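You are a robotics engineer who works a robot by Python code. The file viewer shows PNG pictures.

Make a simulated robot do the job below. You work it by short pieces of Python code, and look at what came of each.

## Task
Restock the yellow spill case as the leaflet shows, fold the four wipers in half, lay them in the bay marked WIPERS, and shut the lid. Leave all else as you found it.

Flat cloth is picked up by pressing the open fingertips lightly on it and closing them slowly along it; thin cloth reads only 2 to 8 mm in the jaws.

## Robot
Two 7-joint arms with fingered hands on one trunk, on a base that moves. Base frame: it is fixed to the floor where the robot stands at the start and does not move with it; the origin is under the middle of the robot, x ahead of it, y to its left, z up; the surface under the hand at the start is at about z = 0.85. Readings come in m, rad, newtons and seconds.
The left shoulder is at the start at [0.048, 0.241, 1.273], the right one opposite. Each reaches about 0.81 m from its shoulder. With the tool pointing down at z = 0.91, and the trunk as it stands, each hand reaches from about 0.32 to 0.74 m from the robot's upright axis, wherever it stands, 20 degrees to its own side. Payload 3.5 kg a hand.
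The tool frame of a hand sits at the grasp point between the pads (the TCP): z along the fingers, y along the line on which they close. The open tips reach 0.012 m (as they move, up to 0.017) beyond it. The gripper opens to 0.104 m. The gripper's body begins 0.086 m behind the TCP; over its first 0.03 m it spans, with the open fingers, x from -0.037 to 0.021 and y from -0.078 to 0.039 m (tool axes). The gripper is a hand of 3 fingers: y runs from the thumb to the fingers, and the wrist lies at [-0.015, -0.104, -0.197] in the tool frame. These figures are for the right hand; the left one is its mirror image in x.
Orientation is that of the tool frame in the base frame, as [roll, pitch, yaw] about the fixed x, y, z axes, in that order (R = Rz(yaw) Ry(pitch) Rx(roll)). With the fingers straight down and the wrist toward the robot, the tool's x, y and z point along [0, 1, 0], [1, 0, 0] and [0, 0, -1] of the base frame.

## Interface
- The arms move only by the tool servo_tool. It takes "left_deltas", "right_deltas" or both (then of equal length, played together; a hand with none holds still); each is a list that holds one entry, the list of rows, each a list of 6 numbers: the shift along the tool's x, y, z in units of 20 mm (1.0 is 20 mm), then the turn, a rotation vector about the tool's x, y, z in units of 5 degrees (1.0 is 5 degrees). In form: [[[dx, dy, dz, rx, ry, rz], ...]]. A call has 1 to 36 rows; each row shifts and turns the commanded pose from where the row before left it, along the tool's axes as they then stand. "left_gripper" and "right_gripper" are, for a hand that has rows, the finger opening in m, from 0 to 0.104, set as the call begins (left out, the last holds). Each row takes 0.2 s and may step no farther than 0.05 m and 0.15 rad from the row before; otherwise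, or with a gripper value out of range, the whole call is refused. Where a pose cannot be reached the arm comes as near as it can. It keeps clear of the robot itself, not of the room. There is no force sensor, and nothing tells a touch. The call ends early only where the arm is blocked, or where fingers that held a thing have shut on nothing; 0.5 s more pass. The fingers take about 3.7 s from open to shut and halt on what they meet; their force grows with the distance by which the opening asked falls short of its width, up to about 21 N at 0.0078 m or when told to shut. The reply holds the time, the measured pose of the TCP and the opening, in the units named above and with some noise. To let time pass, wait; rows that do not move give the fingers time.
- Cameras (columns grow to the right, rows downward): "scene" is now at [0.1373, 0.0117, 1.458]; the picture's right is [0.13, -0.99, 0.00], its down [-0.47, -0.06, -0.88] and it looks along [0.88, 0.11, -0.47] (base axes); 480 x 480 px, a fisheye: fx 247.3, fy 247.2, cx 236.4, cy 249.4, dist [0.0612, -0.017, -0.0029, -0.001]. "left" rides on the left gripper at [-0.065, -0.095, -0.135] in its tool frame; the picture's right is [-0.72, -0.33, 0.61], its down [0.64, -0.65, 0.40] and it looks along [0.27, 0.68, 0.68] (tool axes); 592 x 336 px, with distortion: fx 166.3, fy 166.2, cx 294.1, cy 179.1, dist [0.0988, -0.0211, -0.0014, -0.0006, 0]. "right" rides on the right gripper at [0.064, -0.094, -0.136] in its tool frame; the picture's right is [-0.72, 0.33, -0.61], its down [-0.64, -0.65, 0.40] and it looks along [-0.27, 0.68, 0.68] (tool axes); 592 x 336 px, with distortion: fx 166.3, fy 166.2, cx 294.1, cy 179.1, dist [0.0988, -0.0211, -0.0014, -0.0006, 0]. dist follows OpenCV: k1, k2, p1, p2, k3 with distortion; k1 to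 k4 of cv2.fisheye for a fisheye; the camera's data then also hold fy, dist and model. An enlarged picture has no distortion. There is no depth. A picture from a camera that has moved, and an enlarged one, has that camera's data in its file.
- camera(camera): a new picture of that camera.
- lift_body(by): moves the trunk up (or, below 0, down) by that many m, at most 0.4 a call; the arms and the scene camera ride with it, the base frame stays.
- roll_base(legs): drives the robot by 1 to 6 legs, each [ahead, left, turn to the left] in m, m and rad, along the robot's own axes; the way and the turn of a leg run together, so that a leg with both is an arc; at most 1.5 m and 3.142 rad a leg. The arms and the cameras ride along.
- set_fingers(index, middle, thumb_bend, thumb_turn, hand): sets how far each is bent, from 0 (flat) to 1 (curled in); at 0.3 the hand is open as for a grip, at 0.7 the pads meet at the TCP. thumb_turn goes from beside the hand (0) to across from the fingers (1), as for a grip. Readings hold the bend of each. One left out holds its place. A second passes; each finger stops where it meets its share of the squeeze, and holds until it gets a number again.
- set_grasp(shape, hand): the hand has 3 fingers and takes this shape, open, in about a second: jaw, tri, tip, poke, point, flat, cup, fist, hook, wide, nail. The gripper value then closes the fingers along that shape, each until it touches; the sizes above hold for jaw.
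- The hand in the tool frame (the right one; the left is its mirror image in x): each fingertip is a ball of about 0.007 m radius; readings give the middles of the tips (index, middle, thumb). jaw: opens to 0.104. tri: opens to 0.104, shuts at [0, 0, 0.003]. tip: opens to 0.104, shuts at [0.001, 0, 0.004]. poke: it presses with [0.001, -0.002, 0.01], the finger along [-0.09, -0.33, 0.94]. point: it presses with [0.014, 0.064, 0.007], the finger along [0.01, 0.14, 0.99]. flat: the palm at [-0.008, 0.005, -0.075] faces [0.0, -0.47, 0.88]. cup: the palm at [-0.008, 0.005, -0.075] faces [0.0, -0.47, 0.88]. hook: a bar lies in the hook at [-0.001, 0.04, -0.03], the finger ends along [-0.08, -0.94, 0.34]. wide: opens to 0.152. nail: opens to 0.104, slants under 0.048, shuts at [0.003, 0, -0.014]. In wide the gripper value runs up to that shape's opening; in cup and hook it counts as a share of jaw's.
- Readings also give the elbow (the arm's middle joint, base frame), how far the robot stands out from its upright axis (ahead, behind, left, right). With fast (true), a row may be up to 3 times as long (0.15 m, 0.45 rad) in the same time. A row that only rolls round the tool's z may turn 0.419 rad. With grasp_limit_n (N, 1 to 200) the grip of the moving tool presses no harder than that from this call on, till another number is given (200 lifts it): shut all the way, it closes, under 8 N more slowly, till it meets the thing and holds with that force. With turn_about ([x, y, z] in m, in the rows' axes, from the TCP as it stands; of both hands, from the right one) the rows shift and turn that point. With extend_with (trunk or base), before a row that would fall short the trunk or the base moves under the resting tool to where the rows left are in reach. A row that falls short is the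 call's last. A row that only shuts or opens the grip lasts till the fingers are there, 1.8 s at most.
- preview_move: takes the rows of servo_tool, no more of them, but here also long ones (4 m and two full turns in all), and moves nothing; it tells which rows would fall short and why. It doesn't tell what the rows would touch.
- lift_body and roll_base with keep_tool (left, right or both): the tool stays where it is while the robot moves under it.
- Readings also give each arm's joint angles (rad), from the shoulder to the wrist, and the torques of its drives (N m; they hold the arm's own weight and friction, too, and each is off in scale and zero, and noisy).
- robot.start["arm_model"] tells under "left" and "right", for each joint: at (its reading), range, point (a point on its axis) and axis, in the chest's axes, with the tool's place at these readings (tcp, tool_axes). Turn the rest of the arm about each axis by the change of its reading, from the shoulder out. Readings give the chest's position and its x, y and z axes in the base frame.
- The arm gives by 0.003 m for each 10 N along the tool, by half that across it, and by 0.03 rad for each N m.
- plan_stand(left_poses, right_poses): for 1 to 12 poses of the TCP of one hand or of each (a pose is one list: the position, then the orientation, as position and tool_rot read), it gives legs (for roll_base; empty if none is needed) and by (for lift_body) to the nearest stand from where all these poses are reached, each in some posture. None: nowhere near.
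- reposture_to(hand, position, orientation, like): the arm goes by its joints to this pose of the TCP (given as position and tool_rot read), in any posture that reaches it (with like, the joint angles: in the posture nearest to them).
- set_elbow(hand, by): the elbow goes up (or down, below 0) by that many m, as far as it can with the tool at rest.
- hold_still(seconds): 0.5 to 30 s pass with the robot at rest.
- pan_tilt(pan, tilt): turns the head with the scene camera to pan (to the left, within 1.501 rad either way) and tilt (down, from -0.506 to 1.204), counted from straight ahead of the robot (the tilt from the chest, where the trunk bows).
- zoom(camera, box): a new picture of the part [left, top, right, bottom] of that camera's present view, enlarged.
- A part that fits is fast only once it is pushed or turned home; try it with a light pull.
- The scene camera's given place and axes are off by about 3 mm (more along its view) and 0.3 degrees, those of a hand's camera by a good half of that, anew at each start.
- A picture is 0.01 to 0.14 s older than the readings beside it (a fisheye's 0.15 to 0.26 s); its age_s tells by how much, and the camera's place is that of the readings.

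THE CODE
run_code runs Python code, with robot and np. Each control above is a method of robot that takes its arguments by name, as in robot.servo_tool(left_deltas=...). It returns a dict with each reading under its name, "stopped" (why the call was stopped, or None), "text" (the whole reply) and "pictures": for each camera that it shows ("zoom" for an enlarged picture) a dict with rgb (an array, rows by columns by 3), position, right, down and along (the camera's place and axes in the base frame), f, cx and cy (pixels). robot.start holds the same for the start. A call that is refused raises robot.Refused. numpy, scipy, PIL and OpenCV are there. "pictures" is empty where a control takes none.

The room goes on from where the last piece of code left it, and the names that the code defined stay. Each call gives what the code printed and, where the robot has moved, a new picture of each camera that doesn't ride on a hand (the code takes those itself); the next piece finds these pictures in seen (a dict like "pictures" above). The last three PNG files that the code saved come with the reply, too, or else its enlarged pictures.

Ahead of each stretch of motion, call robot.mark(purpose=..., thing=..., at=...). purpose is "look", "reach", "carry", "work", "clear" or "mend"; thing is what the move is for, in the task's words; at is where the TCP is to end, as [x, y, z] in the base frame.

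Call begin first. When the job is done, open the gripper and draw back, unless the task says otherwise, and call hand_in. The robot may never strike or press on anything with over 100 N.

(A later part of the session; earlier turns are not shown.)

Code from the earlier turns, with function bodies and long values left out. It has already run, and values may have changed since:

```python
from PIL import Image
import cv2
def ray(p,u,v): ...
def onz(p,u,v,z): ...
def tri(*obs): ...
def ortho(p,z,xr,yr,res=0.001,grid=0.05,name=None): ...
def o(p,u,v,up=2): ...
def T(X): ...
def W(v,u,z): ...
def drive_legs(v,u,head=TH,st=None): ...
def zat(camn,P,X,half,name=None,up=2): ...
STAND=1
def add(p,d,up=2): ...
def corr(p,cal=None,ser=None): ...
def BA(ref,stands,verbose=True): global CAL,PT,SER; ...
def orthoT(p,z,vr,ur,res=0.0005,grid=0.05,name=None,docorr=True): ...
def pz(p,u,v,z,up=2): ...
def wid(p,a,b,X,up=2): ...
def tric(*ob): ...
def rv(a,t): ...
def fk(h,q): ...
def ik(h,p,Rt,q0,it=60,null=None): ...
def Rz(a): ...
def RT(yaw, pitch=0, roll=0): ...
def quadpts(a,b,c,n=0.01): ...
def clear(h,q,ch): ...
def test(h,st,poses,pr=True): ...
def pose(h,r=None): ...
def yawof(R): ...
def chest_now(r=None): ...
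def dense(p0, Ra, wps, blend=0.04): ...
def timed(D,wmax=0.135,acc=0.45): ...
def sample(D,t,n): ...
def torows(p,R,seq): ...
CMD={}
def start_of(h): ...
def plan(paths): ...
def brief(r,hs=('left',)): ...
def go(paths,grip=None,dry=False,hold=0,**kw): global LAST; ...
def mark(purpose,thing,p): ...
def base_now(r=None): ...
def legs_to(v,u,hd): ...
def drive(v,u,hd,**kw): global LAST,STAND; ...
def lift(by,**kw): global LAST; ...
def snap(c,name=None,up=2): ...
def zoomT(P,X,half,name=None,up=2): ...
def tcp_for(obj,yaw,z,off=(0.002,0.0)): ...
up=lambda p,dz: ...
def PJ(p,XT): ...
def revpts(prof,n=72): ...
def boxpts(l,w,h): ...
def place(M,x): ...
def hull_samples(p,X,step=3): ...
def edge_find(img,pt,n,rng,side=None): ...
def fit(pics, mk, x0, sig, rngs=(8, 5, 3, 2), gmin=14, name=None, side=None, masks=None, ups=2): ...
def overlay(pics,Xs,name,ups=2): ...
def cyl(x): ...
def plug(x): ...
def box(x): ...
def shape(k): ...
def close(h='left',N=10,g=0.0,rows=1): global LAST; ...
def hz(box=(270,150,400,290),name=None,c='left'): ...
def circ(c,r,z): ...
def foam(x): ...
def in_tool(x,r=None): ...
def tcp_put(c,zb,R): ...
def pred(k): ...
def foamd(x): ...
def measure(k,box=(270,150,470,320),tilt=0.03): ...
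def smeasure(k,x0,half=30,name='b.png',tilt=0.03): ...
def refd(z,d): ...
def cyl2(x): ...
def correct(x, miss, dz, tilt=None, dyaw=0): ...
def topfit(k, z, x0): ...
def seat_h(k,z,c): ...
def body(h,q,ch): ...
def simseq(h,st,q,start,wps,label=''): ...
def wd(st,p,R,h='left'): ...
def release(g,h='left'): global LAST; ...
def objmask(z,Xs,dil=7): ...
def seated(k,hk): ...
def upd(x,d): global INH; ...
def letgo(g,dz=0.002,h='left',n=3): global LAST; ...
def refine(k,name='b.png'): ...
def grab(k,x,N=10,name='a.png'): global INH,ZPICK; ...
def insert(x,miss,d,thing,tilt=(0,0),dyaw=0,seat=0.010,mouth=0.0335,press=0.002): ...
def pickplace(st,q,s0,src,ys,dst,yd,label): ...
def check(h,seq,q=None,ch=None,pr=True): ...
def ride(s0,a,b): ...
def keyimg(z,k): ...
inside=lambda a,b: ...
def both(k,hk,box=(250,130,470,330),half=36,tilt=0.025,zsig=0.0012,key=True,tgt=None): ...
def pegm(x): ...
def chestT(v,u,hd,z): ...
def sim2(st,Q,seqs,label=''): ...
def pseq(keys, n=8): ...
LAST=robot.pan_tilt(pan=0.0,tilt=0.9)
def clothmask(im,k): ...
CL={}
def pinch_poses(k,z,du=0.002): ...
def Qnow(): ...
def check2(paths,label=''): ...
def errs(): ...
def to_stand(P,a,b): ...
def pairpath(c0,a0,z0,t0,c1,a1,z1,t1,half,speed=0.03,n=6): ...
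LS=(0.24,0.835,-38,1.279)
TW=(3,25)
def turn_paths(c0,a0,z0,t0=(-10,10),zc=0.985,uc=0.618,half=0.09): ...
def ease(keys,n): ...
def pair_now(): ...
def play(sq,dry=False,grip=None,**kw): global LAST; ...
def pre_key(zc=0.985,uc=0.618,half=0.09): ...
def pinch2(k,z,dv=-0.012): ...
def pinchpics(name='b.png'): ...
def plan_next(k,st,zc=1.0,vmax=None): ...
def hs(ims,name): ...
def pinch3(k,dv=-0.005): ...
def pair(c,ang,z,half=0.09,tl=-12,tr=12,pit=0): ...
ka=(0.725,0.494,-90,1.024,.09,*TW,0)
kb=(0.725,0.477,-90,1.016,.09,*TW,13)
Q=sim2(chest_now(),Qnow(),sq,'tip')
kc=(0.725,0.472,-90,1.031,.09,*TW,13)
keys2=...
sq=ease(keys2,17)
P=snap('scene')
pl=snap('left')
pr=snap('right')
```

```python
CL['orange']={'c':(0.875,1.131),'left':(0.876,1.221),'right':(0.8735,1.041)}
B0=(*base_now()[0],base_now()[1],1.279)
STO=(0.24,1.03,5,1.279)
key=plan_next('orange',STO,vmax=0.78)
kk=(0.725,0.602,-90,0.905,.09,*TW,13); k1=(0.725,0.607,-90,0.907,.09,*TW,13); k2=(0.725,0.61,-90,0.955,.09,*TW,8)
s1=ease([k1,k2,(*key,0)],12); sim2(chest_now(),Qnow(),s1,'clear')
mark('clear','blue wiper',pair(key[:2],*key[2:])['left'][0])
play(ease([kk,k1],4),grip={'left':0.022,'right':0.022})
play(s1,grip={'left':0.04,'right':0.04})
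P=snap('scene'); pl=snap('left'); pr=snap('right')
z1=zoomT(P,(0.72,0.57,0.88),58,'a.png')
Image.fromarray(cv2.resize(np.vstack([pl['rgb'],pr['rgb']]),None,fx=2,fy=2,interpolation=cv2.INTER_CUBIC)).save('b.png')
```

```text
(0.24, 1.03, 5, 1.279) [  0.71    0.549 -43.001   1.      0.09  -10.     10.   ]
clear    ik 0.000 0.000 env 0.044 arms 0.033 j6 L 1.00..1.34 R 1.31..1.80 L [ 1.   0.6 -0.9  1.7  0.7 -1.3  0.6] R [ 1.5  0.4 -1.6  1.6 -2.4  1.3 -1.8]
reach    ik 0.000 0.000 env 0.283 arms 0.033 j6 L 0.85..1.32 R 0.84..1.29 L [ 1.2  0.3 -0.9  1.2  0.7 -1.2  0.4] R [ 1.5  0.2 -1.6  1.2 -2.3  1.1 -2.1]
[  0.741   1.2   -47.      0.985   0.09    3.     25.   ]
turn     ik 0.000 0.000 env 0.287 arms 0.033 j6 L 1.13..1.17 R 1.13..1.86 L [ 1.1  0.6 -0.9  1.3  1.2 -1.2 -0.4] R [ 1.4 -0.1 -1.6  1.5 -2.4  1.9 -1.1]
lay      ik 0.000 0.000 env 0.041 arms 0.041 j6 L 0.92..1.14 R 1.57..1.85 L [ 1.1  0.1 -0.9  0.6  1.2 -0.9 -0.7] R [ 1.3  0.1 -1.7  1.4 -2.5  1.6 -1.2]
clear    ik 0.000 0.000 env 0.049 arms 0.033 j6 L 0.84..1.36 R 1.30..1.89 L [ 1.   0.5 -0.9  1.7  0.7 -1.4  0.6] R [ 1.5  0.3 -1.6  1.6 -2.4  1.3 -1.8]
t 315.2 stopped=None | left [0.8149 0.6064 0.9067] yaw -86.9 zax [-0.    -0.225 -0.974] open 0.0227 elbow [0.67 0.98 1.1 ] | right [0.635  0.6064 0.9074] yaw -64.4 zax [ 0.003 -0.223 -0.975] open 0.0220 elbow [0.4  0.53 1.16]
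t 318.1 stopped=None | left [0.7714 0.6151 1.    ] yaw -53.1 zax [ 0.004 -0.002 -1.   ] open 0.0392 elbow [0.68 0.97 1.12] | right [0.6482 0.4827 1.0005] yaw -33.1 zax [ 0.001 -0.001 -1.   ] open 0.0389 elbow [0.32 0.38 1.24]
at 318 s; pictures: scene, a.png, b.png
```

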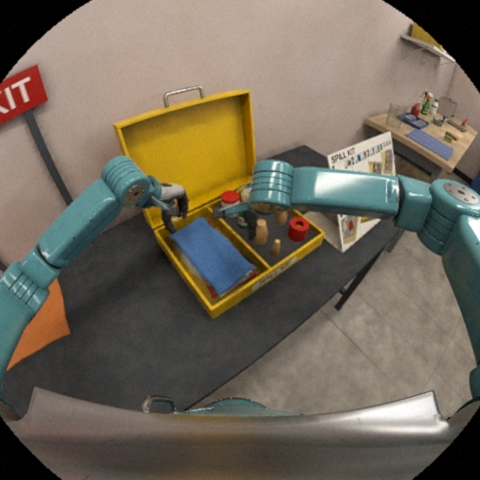

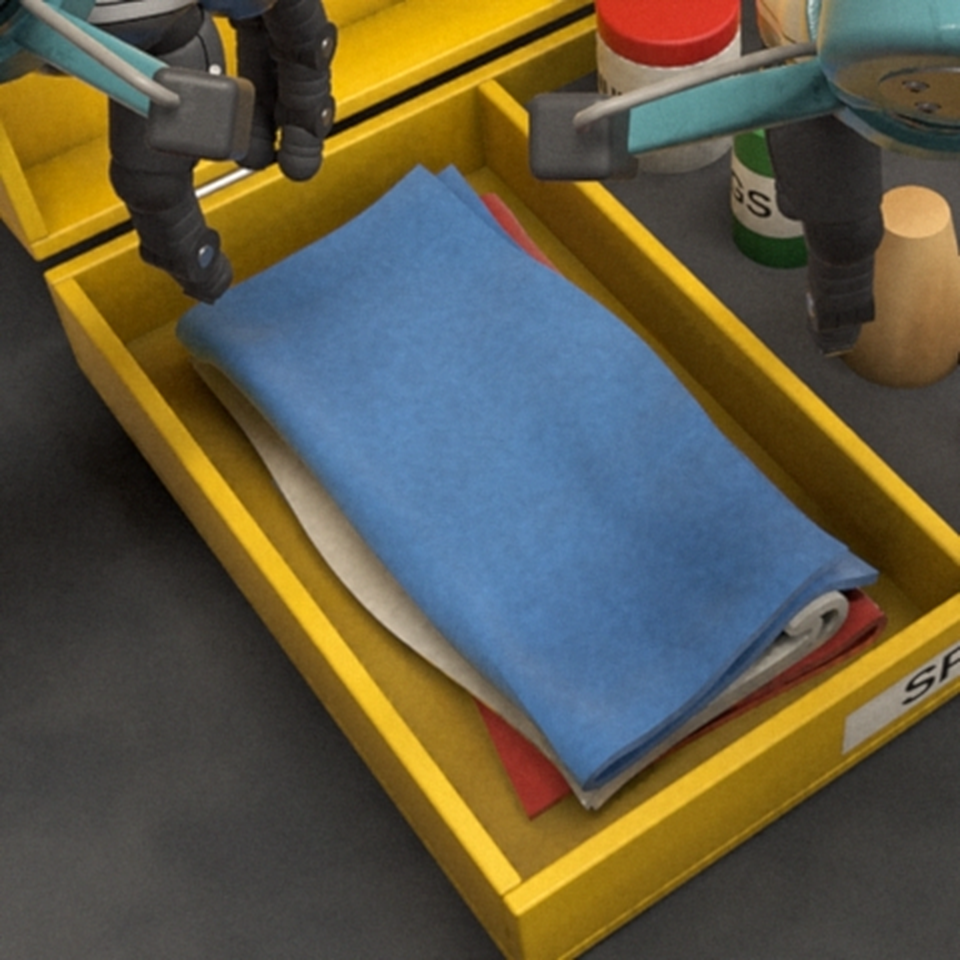

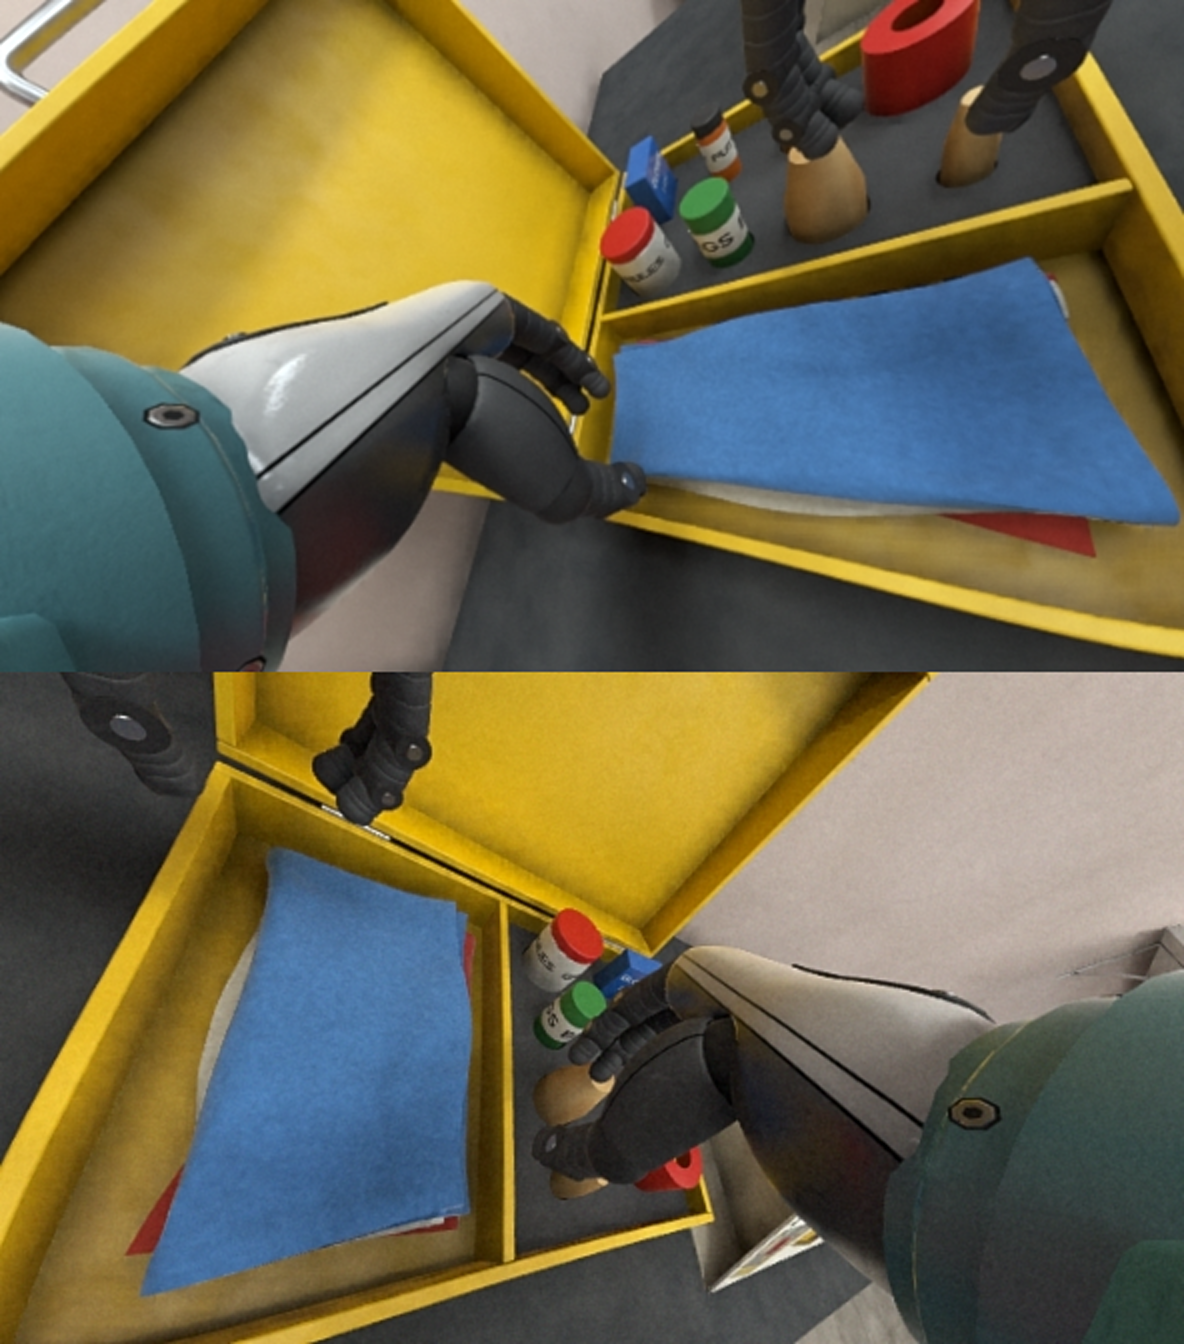

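```python
print('blue far',tric(o(z1,420,165),o(pr,457,230)),'near',tric(o(z1,848,548),o(pl,1030,258)),'crease near',tric(o(z1,585,785),o(pr,142,623)))
def drive_n(v,u,hd,n=2):
    global LAST,STAND
    b,h0=base_now(); legs=[]
    for i in range(n):
        h=np.radians(h0+(hd-h0)*i/n); dh=np.radians(hd-h0)/n; d=(np.array([v,u])-b)/n
        A=np.array([[np.sin(dh),-(1-np.cos(dh))],[1-np.cos(dh),np.sin(dh)]])/dh
        a=np.linalg.solve(Rz(h)[:2,:2]@A,d); legs.append([float(a[0]),float(a[1]),float(dh)])
    r=robot.roll_base(legs=legs); LAST=r; CMD.clear(); STAND+=1
    print('base',base_now(),r['stopped']); brief(r,('left','right')); return r
mark('reach','orange wiper',(0.87,1.223,0.863))
drive_n(0.238,1.03,5)
P=snap('scene'); pl=snap('left'); pr=snap('right')
zo=zoomT(P,(0.875,1.13,0.854),62)
hs([orthoT(q,0.854,(0.70,1.05),(0.97,1.30),0.0005) for q in (zo,pr)],'a.png')
hs([orthoT(q,0.854,(0.70,1.05),(0.97,1.30),0.0005) for q in (pl,)],'b.png')
```

```text
blue far (array([0.8523, 0.5175, 0.9009]), [0.0002, 0.0002]) near (array([0.6071, 0.5029, 0.9056]), [0.0, 0.0]) crease near (array([0.5924, 0.6189, 0.8954]), [0.0004, 0.0004])
base (array([0.2376, 1.0269]), np.float64(4.9172422477537205)) None
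t 320.8 stopped=None | left [0.7791 1.2193 1.0001] yaw -11.2 zax [ 0.004  0.001 -1.   ] open 0.0392 elbow [0.47 1.43 1.12] | right [0.7764 1.0392 1.0005] yaw 9.0 zax [ 0.002  0.    -1.   ] open 0.0389 elbow [0.6  0.74 1.24]
at 321 s; pictures: scene, a.png, b.png
```

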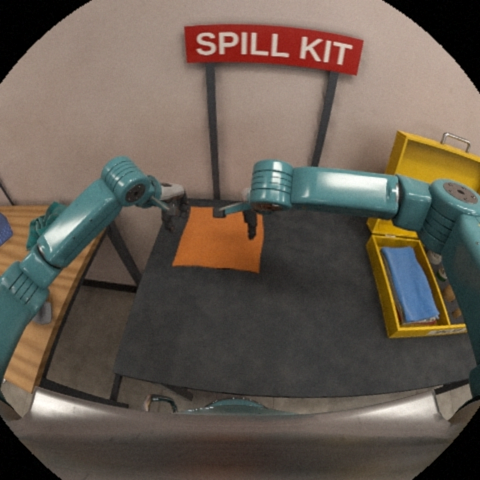

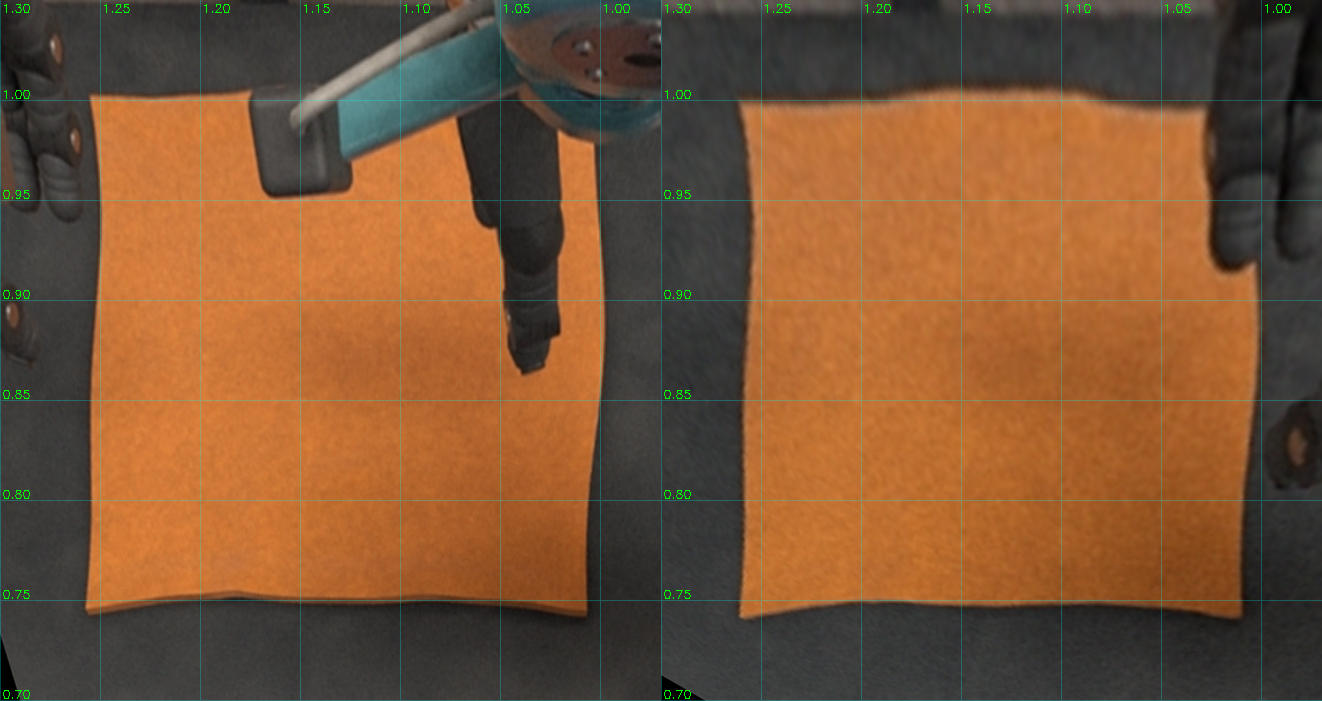

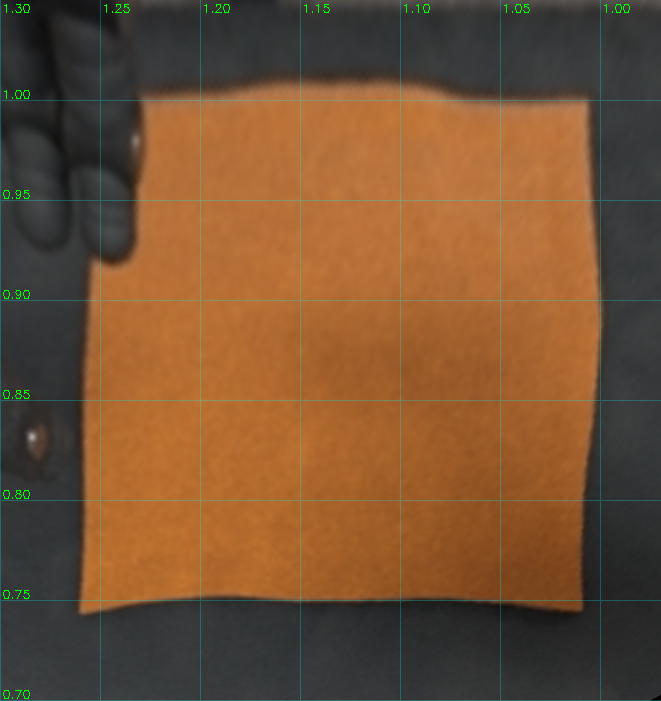

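```python
CL['orange']={'c':(0.8745,1.129),'left':(0.8755,1.218),'right':(0.873,1.038)}
PP,ang=pinch3('orange',-0.010)
PP={h:(up(PP[h][0],-0.0003),PP[h][1]) for h in PP}
paths={h:[(up(PP[h][0],0.045),PP[h][1],0.04,0.03),(up(PP[h][0],0.008),PP[h][1],0.015,0.0),(PP[h][0],PP[h][1],0.006)] for h in PP}
check2(paths)
sq=plan(paths); play(sq,grip={'left':0.042,'right':0.042}); errs()
print(LAST['left_fingertips'],LAST['right_fingertips'])
```

```text
ik 0.000 0.000 env 0.285 arms 0.033 j6 L 0.83..1.30 R 0.80..1.22 L [ 1.   0.3 -0.9  0.9  0.6 -0.8  0.3] R [ 1.3  0.1 -1.7  0.9 -2.4  0.8 -2. ]
t 322.8 stopped=None | left [0.8658 1.2219 0.8642] yaw -10.9 zax [ 0.013 -0.003 -1.   ] open 0.0414 elbow [0.5  1.34 1.1 ] | right [0.8631 1.0414 0.865 ] yaw 9.1 zax [ 0.014  0.    -1.   ] open 0.0410 elbow [0.59 0.82 1.17]
left err [0.0003 0.0017 0.0017]
right err [0.0001 0.0012 0.0018]
[[-0.006, 0.0279, 0.0038], [0.0111, 0.0282, 0.0044], [-0.0001, -0.0293, 0.0035]] [[0.0061, 0.0274, 0.0039], [-0.0114, 0.0278, 0.0038], [0.0002, -0.0289, 0.003]]
at 323 s; pictures: scene
```

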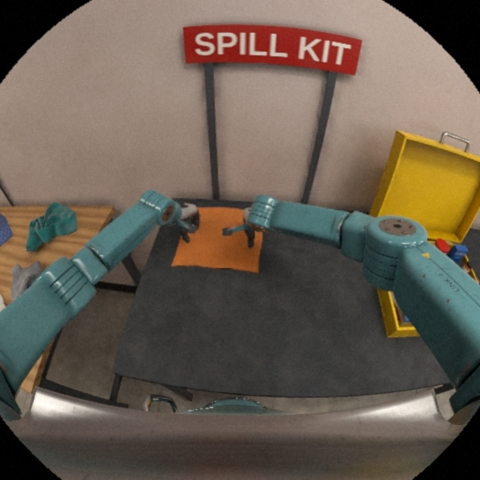

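```python
mark('work','orange wiper',PP['left'][0])
go({h:[(up(PP[h][0],-0.0009),PP[h][1],0.005)] for h in PP},grip={'left':0,'right':0},hold=10,grasp_limit_n=7.5); errs()
print(LAST['left_fingertips'],LAST['right_fingertips'])
pinchpics()
P=snap('scene'); pl=snap('left'); pr=snap('right')
zo=zoomT(P,(0.875,1.13,0.854),62)
hs([orthoT(q,0.854,(0.70,1.05),(0.97,1.30),0.0005) for q in (zo,pr)],'a.png')
```

```text
t 327.0 stopped=None | left [0.8646 1.2202 0.8643] yaw -10.9 zax [ 0.012 -0.004 -1.   ] open 0.0000 elbow [0.5  1.34 1.1 ] | right [0.863  1.0422 0.8655] yaw 9.1 zax [ 0.013  0.002 -1.   ] open 0.0058 elbow [0.59 0.82 1.17]
left err [-0.0009  0.0001  0.0027]
right err [0.     0.0021 0.0032]
[[-0.006, 0.0014, 0.0042], [0.0109, 0.0031, 0.0033], [0.0011, -0.012, 0.004]] [[0.0058, 0.0011, 0.0026], [-0.011, 0.0062, 0.0021], [-0.0001, -0.0146, 0.0026]]
at 327 s; pictures: scene, b.png, a.png
```

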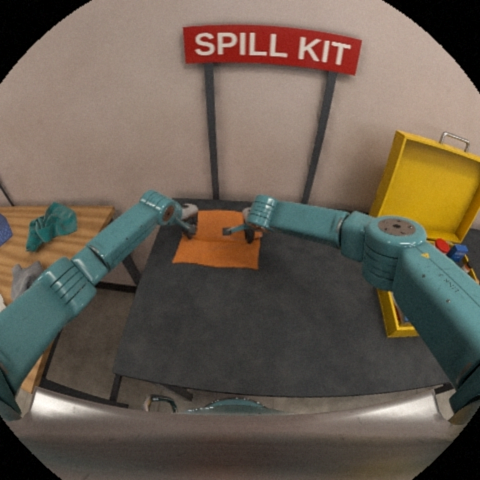

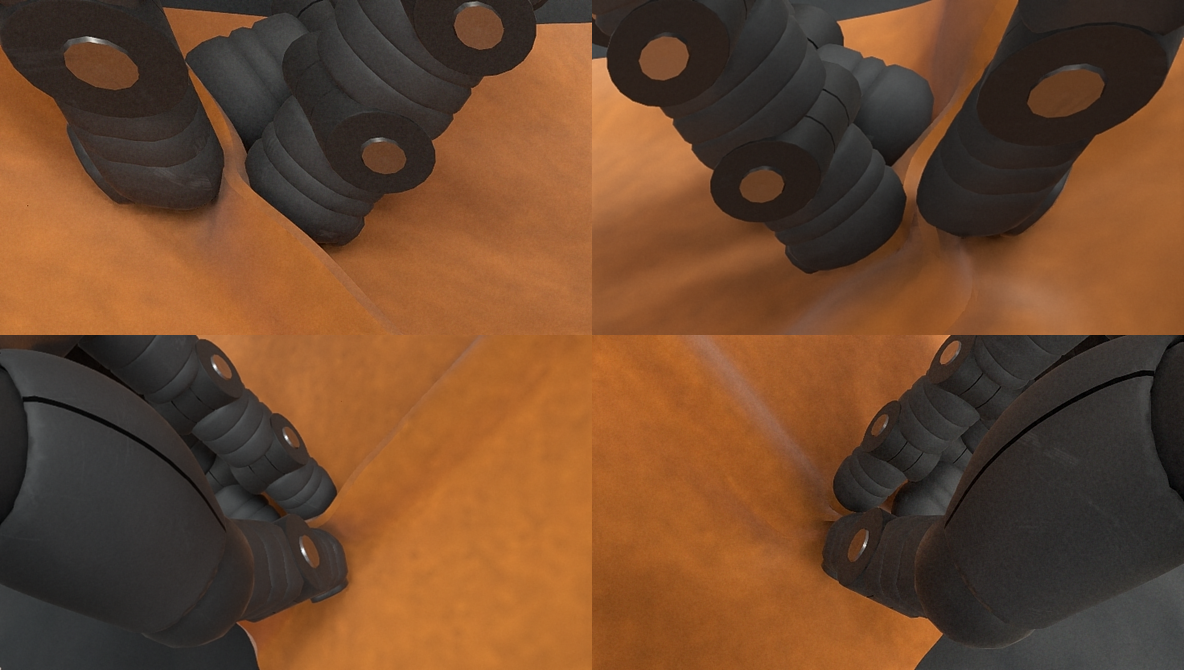

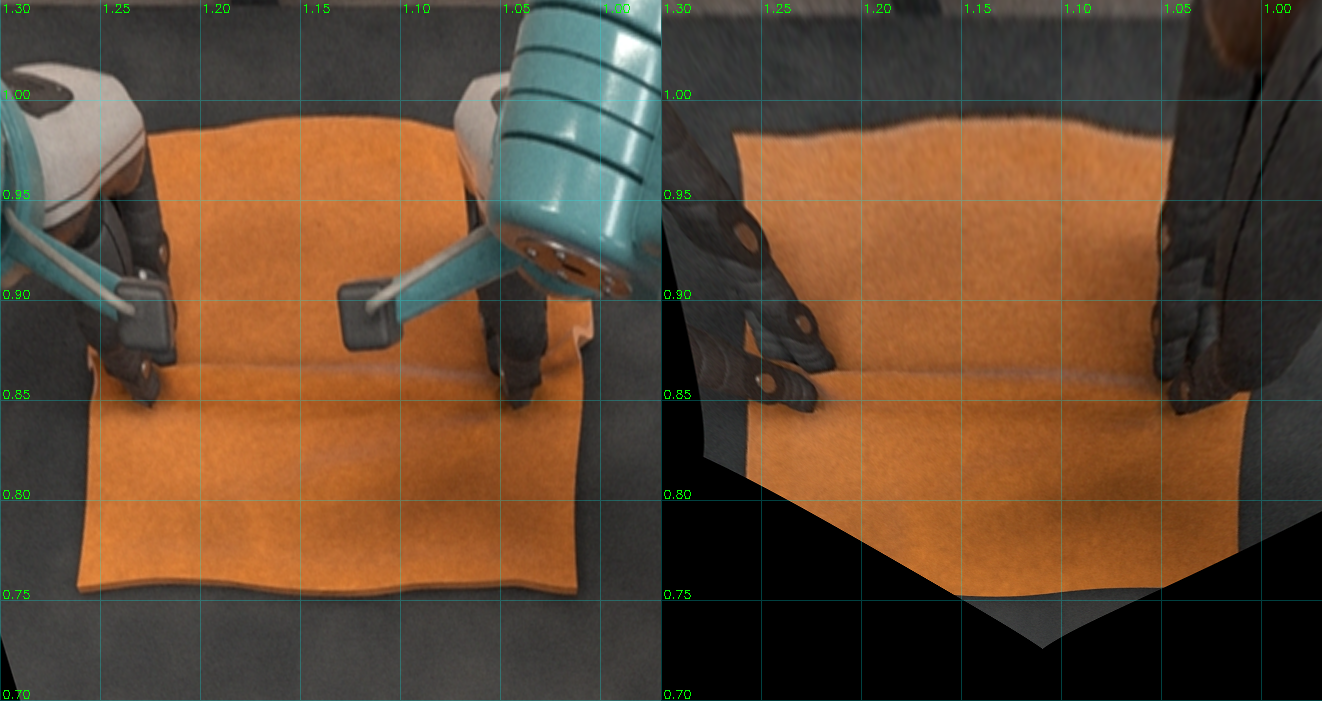

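```python
mark('work','orange wiper',PP['left'][0])
try: go({h:[(up(PP[h][0],0.011),PP[h][1],0.006)] for h in PP})
except RuntimeError: pass
for h in PP: CMD.setdefault(h,pose(h))
print(LAST['left_fingertips'],LAST['right_fingertips'])
pinchpics()
P=snap('scene'); pl=snap('left'); pr=snap('right')
zo=zoomT(P,(0.875,1.13,0.854),62)
hs([orthoT(q,0.854,(0.70,1.05),(0.97,1.30),0.0005) for q in (zo,pr)],'a.png')
```

```text
t 328.4 stopped=None | left [0.865  1.2216 0.8733] yaw -10.8 zax [ 0.012 -0.004 -1.   ] open 0.0000 elbow [0.5  1.35 1.11] | right [0.8624 1.0415 0.8743] yaw 9.0 zax [ 0.013 -0.    -1.   ] open 0.0032 elbow [0.59 0.81 1.17]
[[-0.006, 0.0014, 0.0042], [0.0109, 0.0031, 0.0033], [0.0011, -0.012, 0.004]] [[0.0057, -0.002, 0.0033], [-0.0111, 0.0045, 0.0023], [-0.0015, -0.0098, 0.0017]]
at 328 s; pictures: scene, b.png, a.png
```

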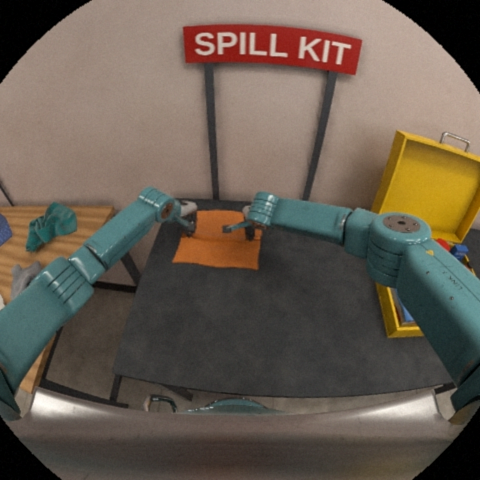

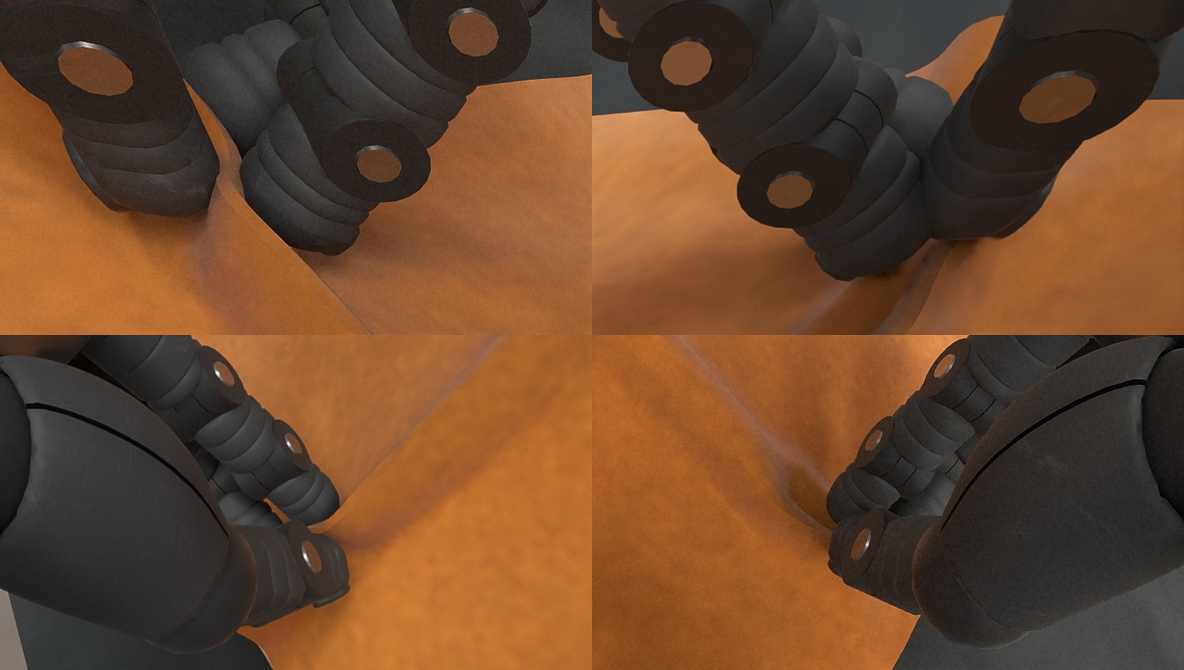

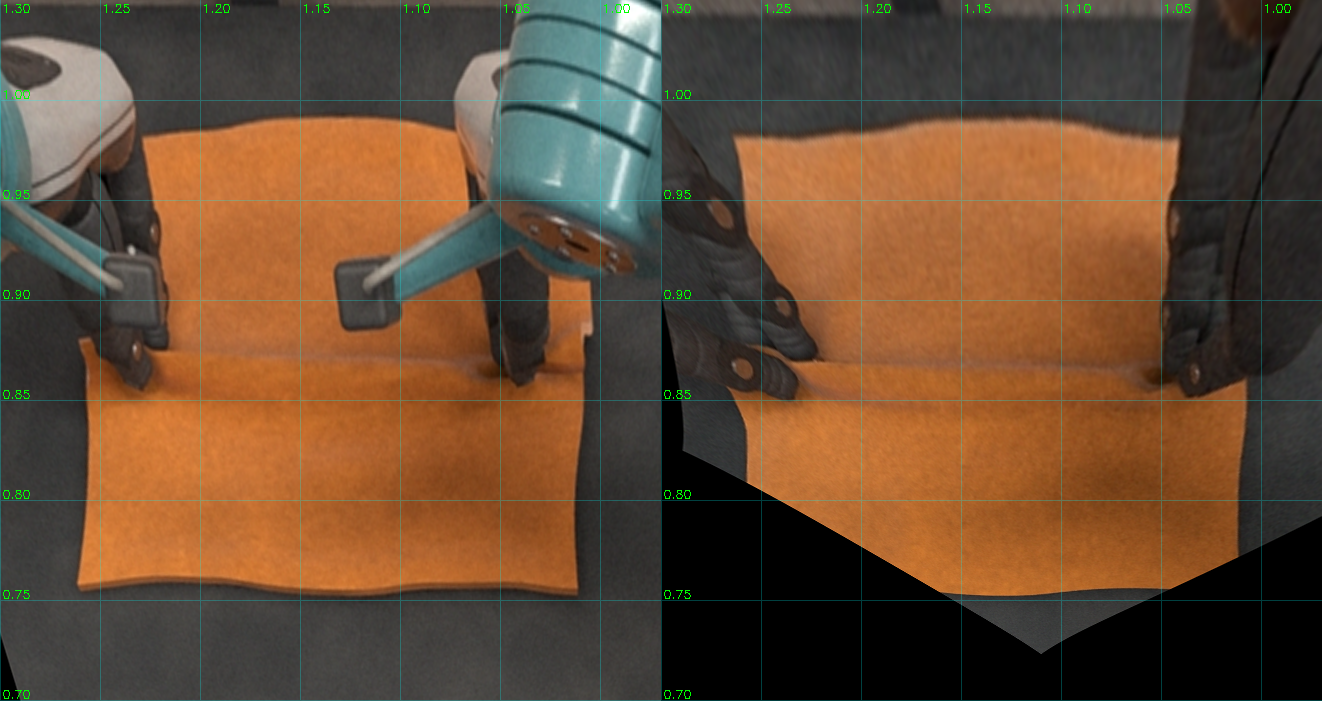

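```python
PP={'left':(np.array([0.8635,1.2200,0.8625]),RT(ang-10,0.7)),'right':(np.array([0.8635,1.0415,0.8632]),RT(ang+10,0.7))}
seq={}
for h in PP:
    p1,R1=PP[h]
    seq[h]=[(up(p1,d),R1) for d in (0.014,0.016,0.016,0.015,0.013,0.009,0.005,0.002,0.0)]
play(seq,grip={'left':0.04,'right':0.04},grasp_limit_n=20); errs()
print(LAST['left_fingertips'],LAST['right_fingertips'])
go({h:[(up(PP[h][0],-0.0009),PP[h][1],0.005)] for h in PP},grip={'left':0,'right':0},hold=10,grasp_limit_n=7.5); errs()
print(LAST['left_fingertips'],LAST['right_fingertips'])
pinchpics()
P=snap('scene'); pl=snap('left'); pr=snap('right')
zo=zoomT(P,(0.875,1.13,0.854),62)
hs([orthoT(q,0.854,(0.70,1.05),(0.97,1.30),0.0005) for q in (zo,pr)],'a.png')
```

```text
t 330.6 stopped=None | left [0.8633 1.2217 0.8642] yaw -10.8 zax [ 0.012 -0.004 -1.   ] open 0.0400 elbow [0.5  1.35 1.1 ] | right [0.8635 1.0428 0.8646] yaw 9.0 zax [ 0.013 -0.    -1.   ] open 0.0403 elbow [0.59 0.82 1.17]
left err [-0.0002  0.0017  0.0017]
right err [0.     0.0013 0.0014]
[[-0.0054, 0.0271, 0.004], [0.0105, 0.0265, 0.0041], [0.0002, -0.0283, 0.003]] [[0.0061, 0.0266, 0.0038], [-0.0111, 0.027, 0.0039], [0.0003, -0.0276, 0.0023]]
t 334.9 stopped=None | left [0.864  1.2208 0.8649] yaw -10.9 zax [ 0.015 -0.005 -1.   ] open 0.0000 elbow [0.5  1.35 1.1 ] | right [0.8637 1.0437 0.8653] yaw 9.1 zax [ 0.015  0.    -1.   ] open 0.0000 elbow [0.59 0.82 1.17]
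left err [0.0005 0.0008 0.0033]
right err [0.0002 0.0022 0.003 ]
[[-0.0056, 0.0046, 0.0052], [0.011, 0.0042, 0.005], [0.0008, -0.0131, 0.0033]] [[0.007, 0.003, 0.0034], [-0.0115, 0.0037, 0.0042], [0.0, -0.0137, 0.0038]]
at 335 s; pictures: scene, b.png, a.png
```

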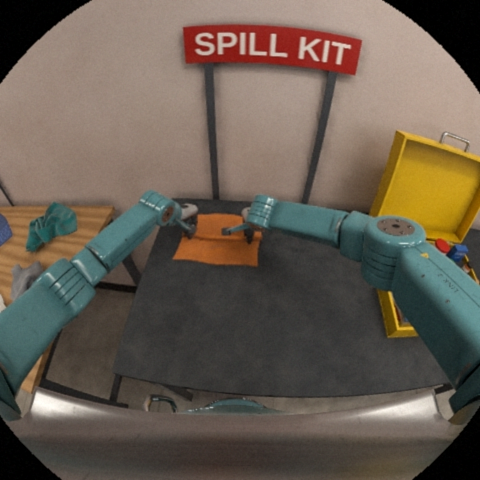

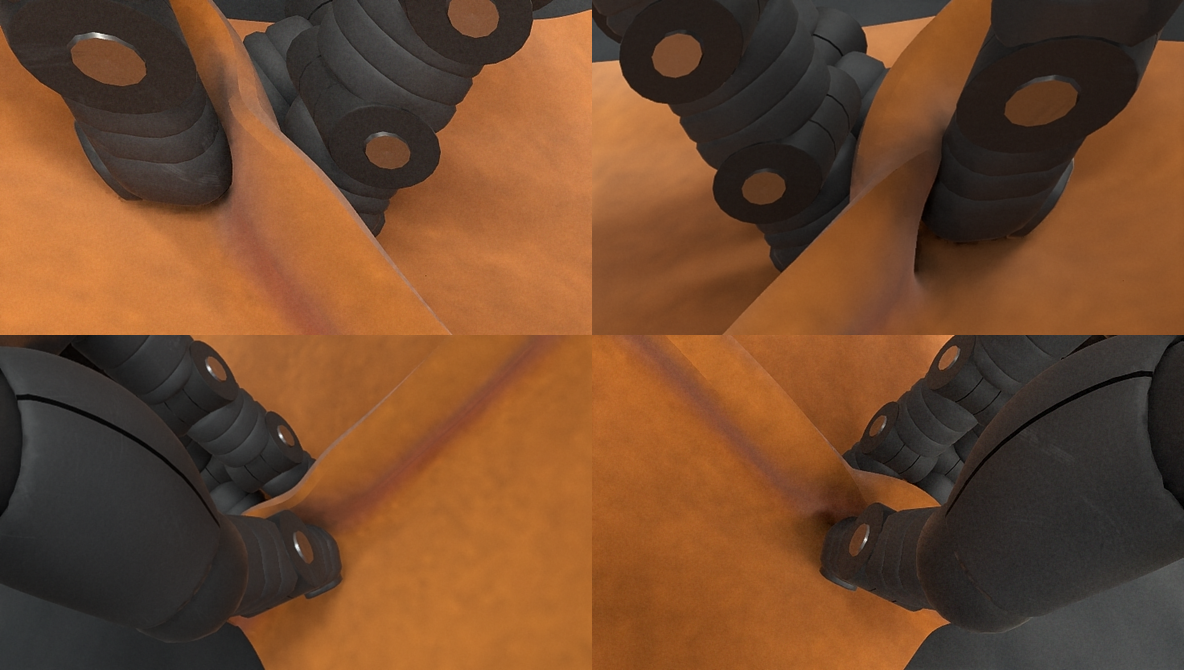

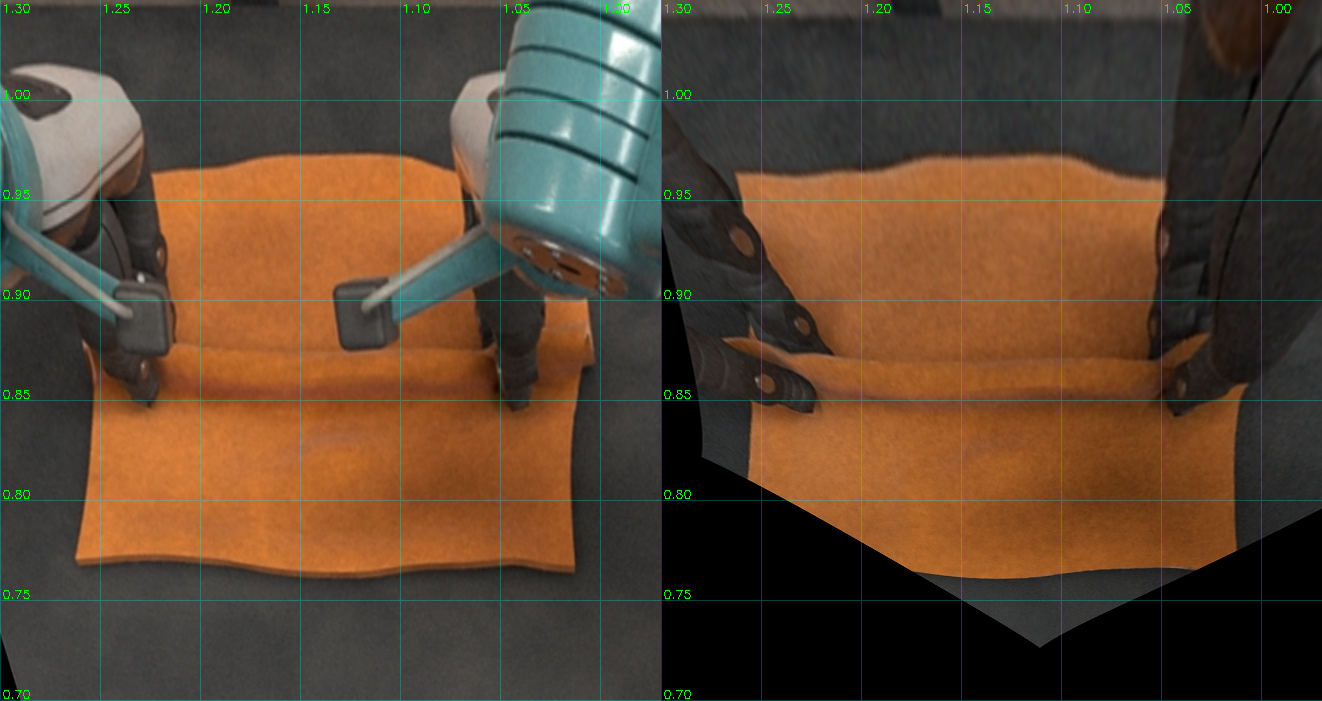

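```python
top={h:np.array([CMD[h][0][0]-0.006,CMD[h][0][1],0.985]) for h in PP}
mark('work','orange wiper',top['left'])
go({h:[(up(CMD[h][0],0.02),CMD[h][1],0.008,0.005),(top[h],RT(ang+(-10 if h=='left' else 10)),0.02)] for h in PP},grip={'left':0,'right':0},grasp_limit_n=18)
ft={h:np.array(LAST[h+'_fingertips']) for h in PP}; gap={h:ft[h][:2,1].mean()-ft[h][2,1] for h in PP}; print(gap)
assert min(gap.values())>0.0125
P=snap('scene'); z0=zoomT(P,(0.86,1.13,0.92),55,'c.png')
mark('carry','orange wiper',(0.8125,0.523,0.92))
sq=ease([pair_now(),pre_key(0.978)],13); sim2(chest_now(),Qnow(),sq,'turn')
play(sq)
drive_n(*LS[:3])
P=snap('scene'); pl=snap('left'); pr=snap('right')
z1=zoomT(P,(0.73,0.60,0.91),62,'a.png')
Image.fromarray(cv2.resize(np.vstack([pl['rgb'],pr['rgb']]),None,fx=1.5,fy=1.5,interpolation=cv2.INTER_CUBIC)).save('b.png')
print(pair_now())
```

```text
t 337.3 stopped=None | left [0.8576 1.2209 0.9852] yaw -10.8 zax [-0.001 -0.005 -1.   ] open 0.0000 elbow [0.51 1.38 1.14] | right [0.8579 1.0429 0.9852] yaw 9.0 zax [ 0.  0. -1.] open 0.0000 elbow [0.6  0.78 1.23]
{'left': np.float64(0.015550000000000001), 'right': np.float64(0.01685)}
turn     ik 0.000 0.000 env 0.289 arms 0.031 j6 L 1.13..1.18 R 1.09..1.80 L [ 1.   0.6 -0.8  1.3  1.2 -1.2 -0.4] R [ 1.4 -0.1 -1.7  1.5 -2.3  1.8 -1.1]
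t 340.7 stopped=None | left [0.8044 1.2614 0.978 ] yaw -44.1 zax [ 0. -0. -1.] open 0.0000 elbow [0.48 1.43 1.14] | right [0.673  1.1381 0.9781] yaw -21.9 zax [-0.001  0.002 -1.   ] open 0.0000 elbow [0.59 0.89 1.21]
base (array([0.2403, 0.8373]), np.float64(-38.565766528076516)) None
t 343.5 stopped=None | left [0.8114 0.6156 0.9782] yaw -87.5 zax [ 0. -0. -1.] open 0.0000 elbow [0.69 0.96 1.14] | right [0.632  0.618  0.9787] yaw -65.3 zax [ 0.001  0.002 -1.   ] open 0.0000 elbow [0.39 0.49 1.21]
(np.float64(0.7216893731521419), np.float64(0.616796653022103), np.float64(-90.7511987961498), np.float64(0.97845), np.float64(0.08972509403728703), np.float64(3.263140565560761), np.float64(25.43678974181411))
at 344 s; pictures: scene, c.png, a.png, b.png
```

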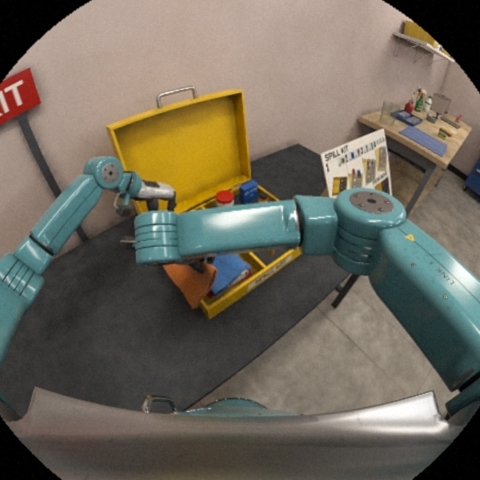

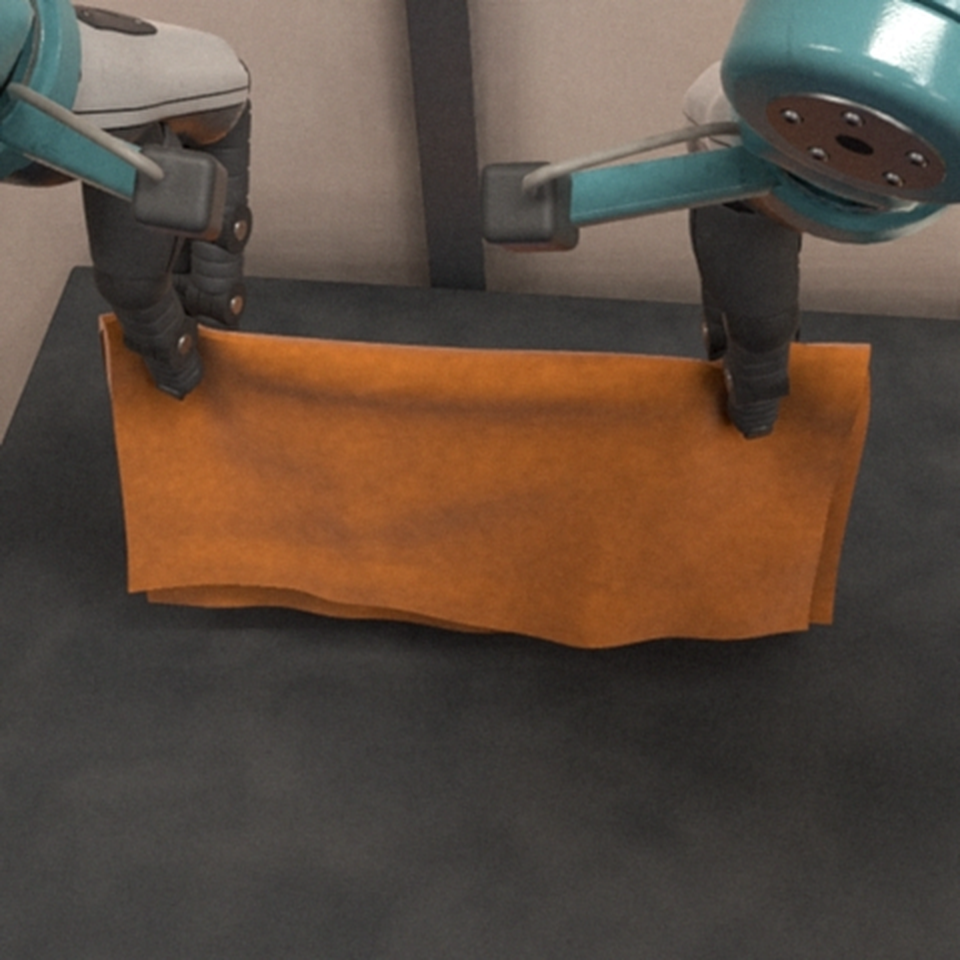

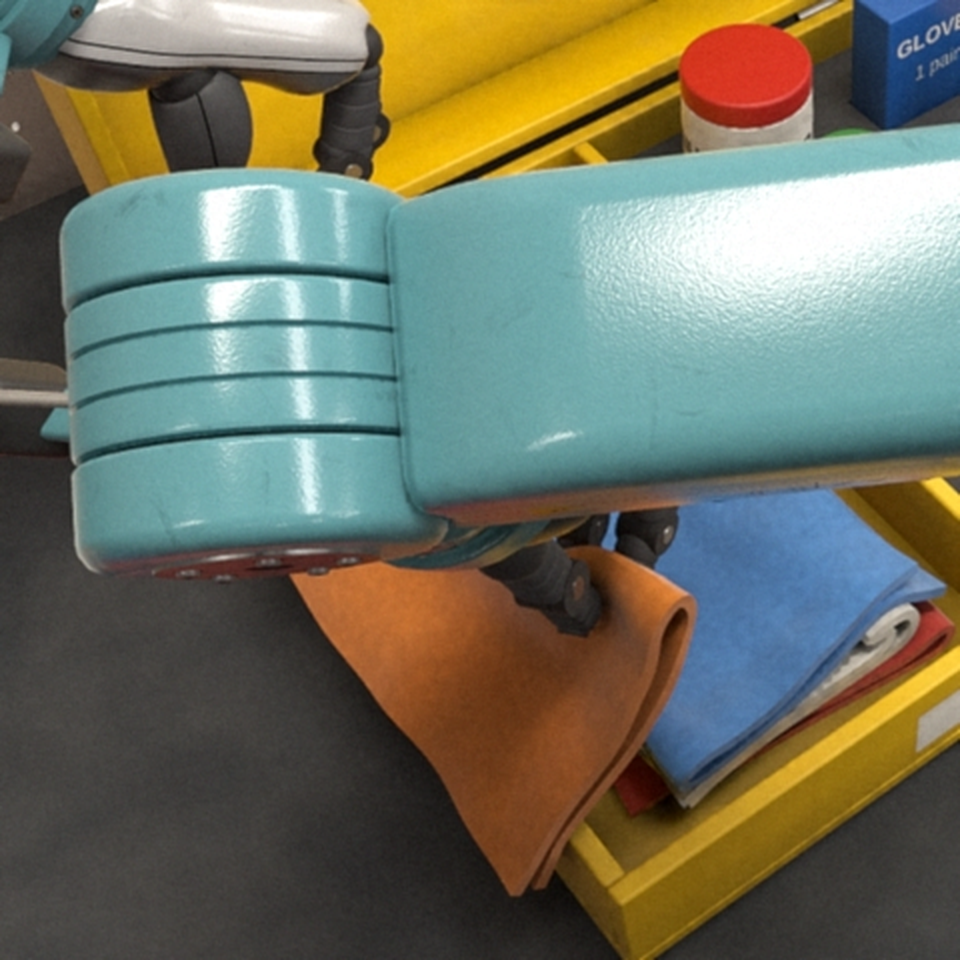

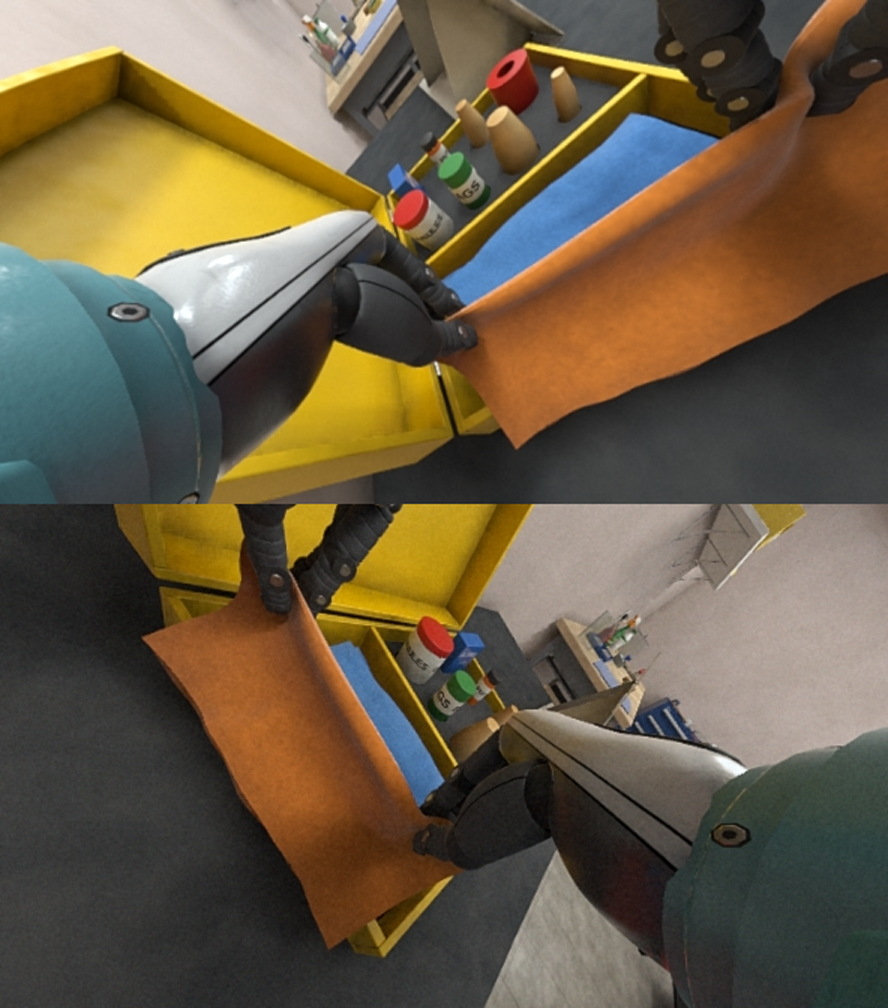

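```python
k0=(*pair_now(),0)
kf=(0.724,0.529,-90,0.921,.09,*TW,-9)
sq=ease([k0,(0.723,0.567,-90,0.958,.09,*TW,-3),kf],11); sim2(chest_now(),Qnow(),sq,'lay')
play(sq); errs()
P=snap('scene'); pl=snap('left'); pr=snap('right')
z1=zoomT(P,(0.71,0.57,0.89),55,'a.png')
Image.fromarray(cv2.resize(np.vstack([pl['rgb'],pr['rgb']]),None,fx=2,fy=2,interpolation=cv2.INTER_CUBIC)).save('b.png')
```

```text
lay      ik 0.000 0.000 env 0.049 arms 0.041 j6 L 1.06..1.16 R 1.48..1.79 L [ 1.3  0.1 -0.9  0.5  1.1 -1.1 -0.6] R [ 1.3  0.1 -1.7  1.4 -2.4  1.5 -1.2]
t 350.7 stopped=None | left [0.8134 0.5274 0.9211] yaw -87.0 zax [ 0.004  0.158 -0.987] open 0.0000 elbow [0.65 0.82 1.18] | right [0.6338 0.528  0.921 ] yaw -64.9 zax [-0.001  0.155 -0.988] open 0.0000 elbow [0.35 0.43 1.19]
left err [-0.0006 -0.0016  0.0001]
right err [-0.0002 -0.001   0.    ]
at 351 s; pictures: scene, a.png, b.png
```

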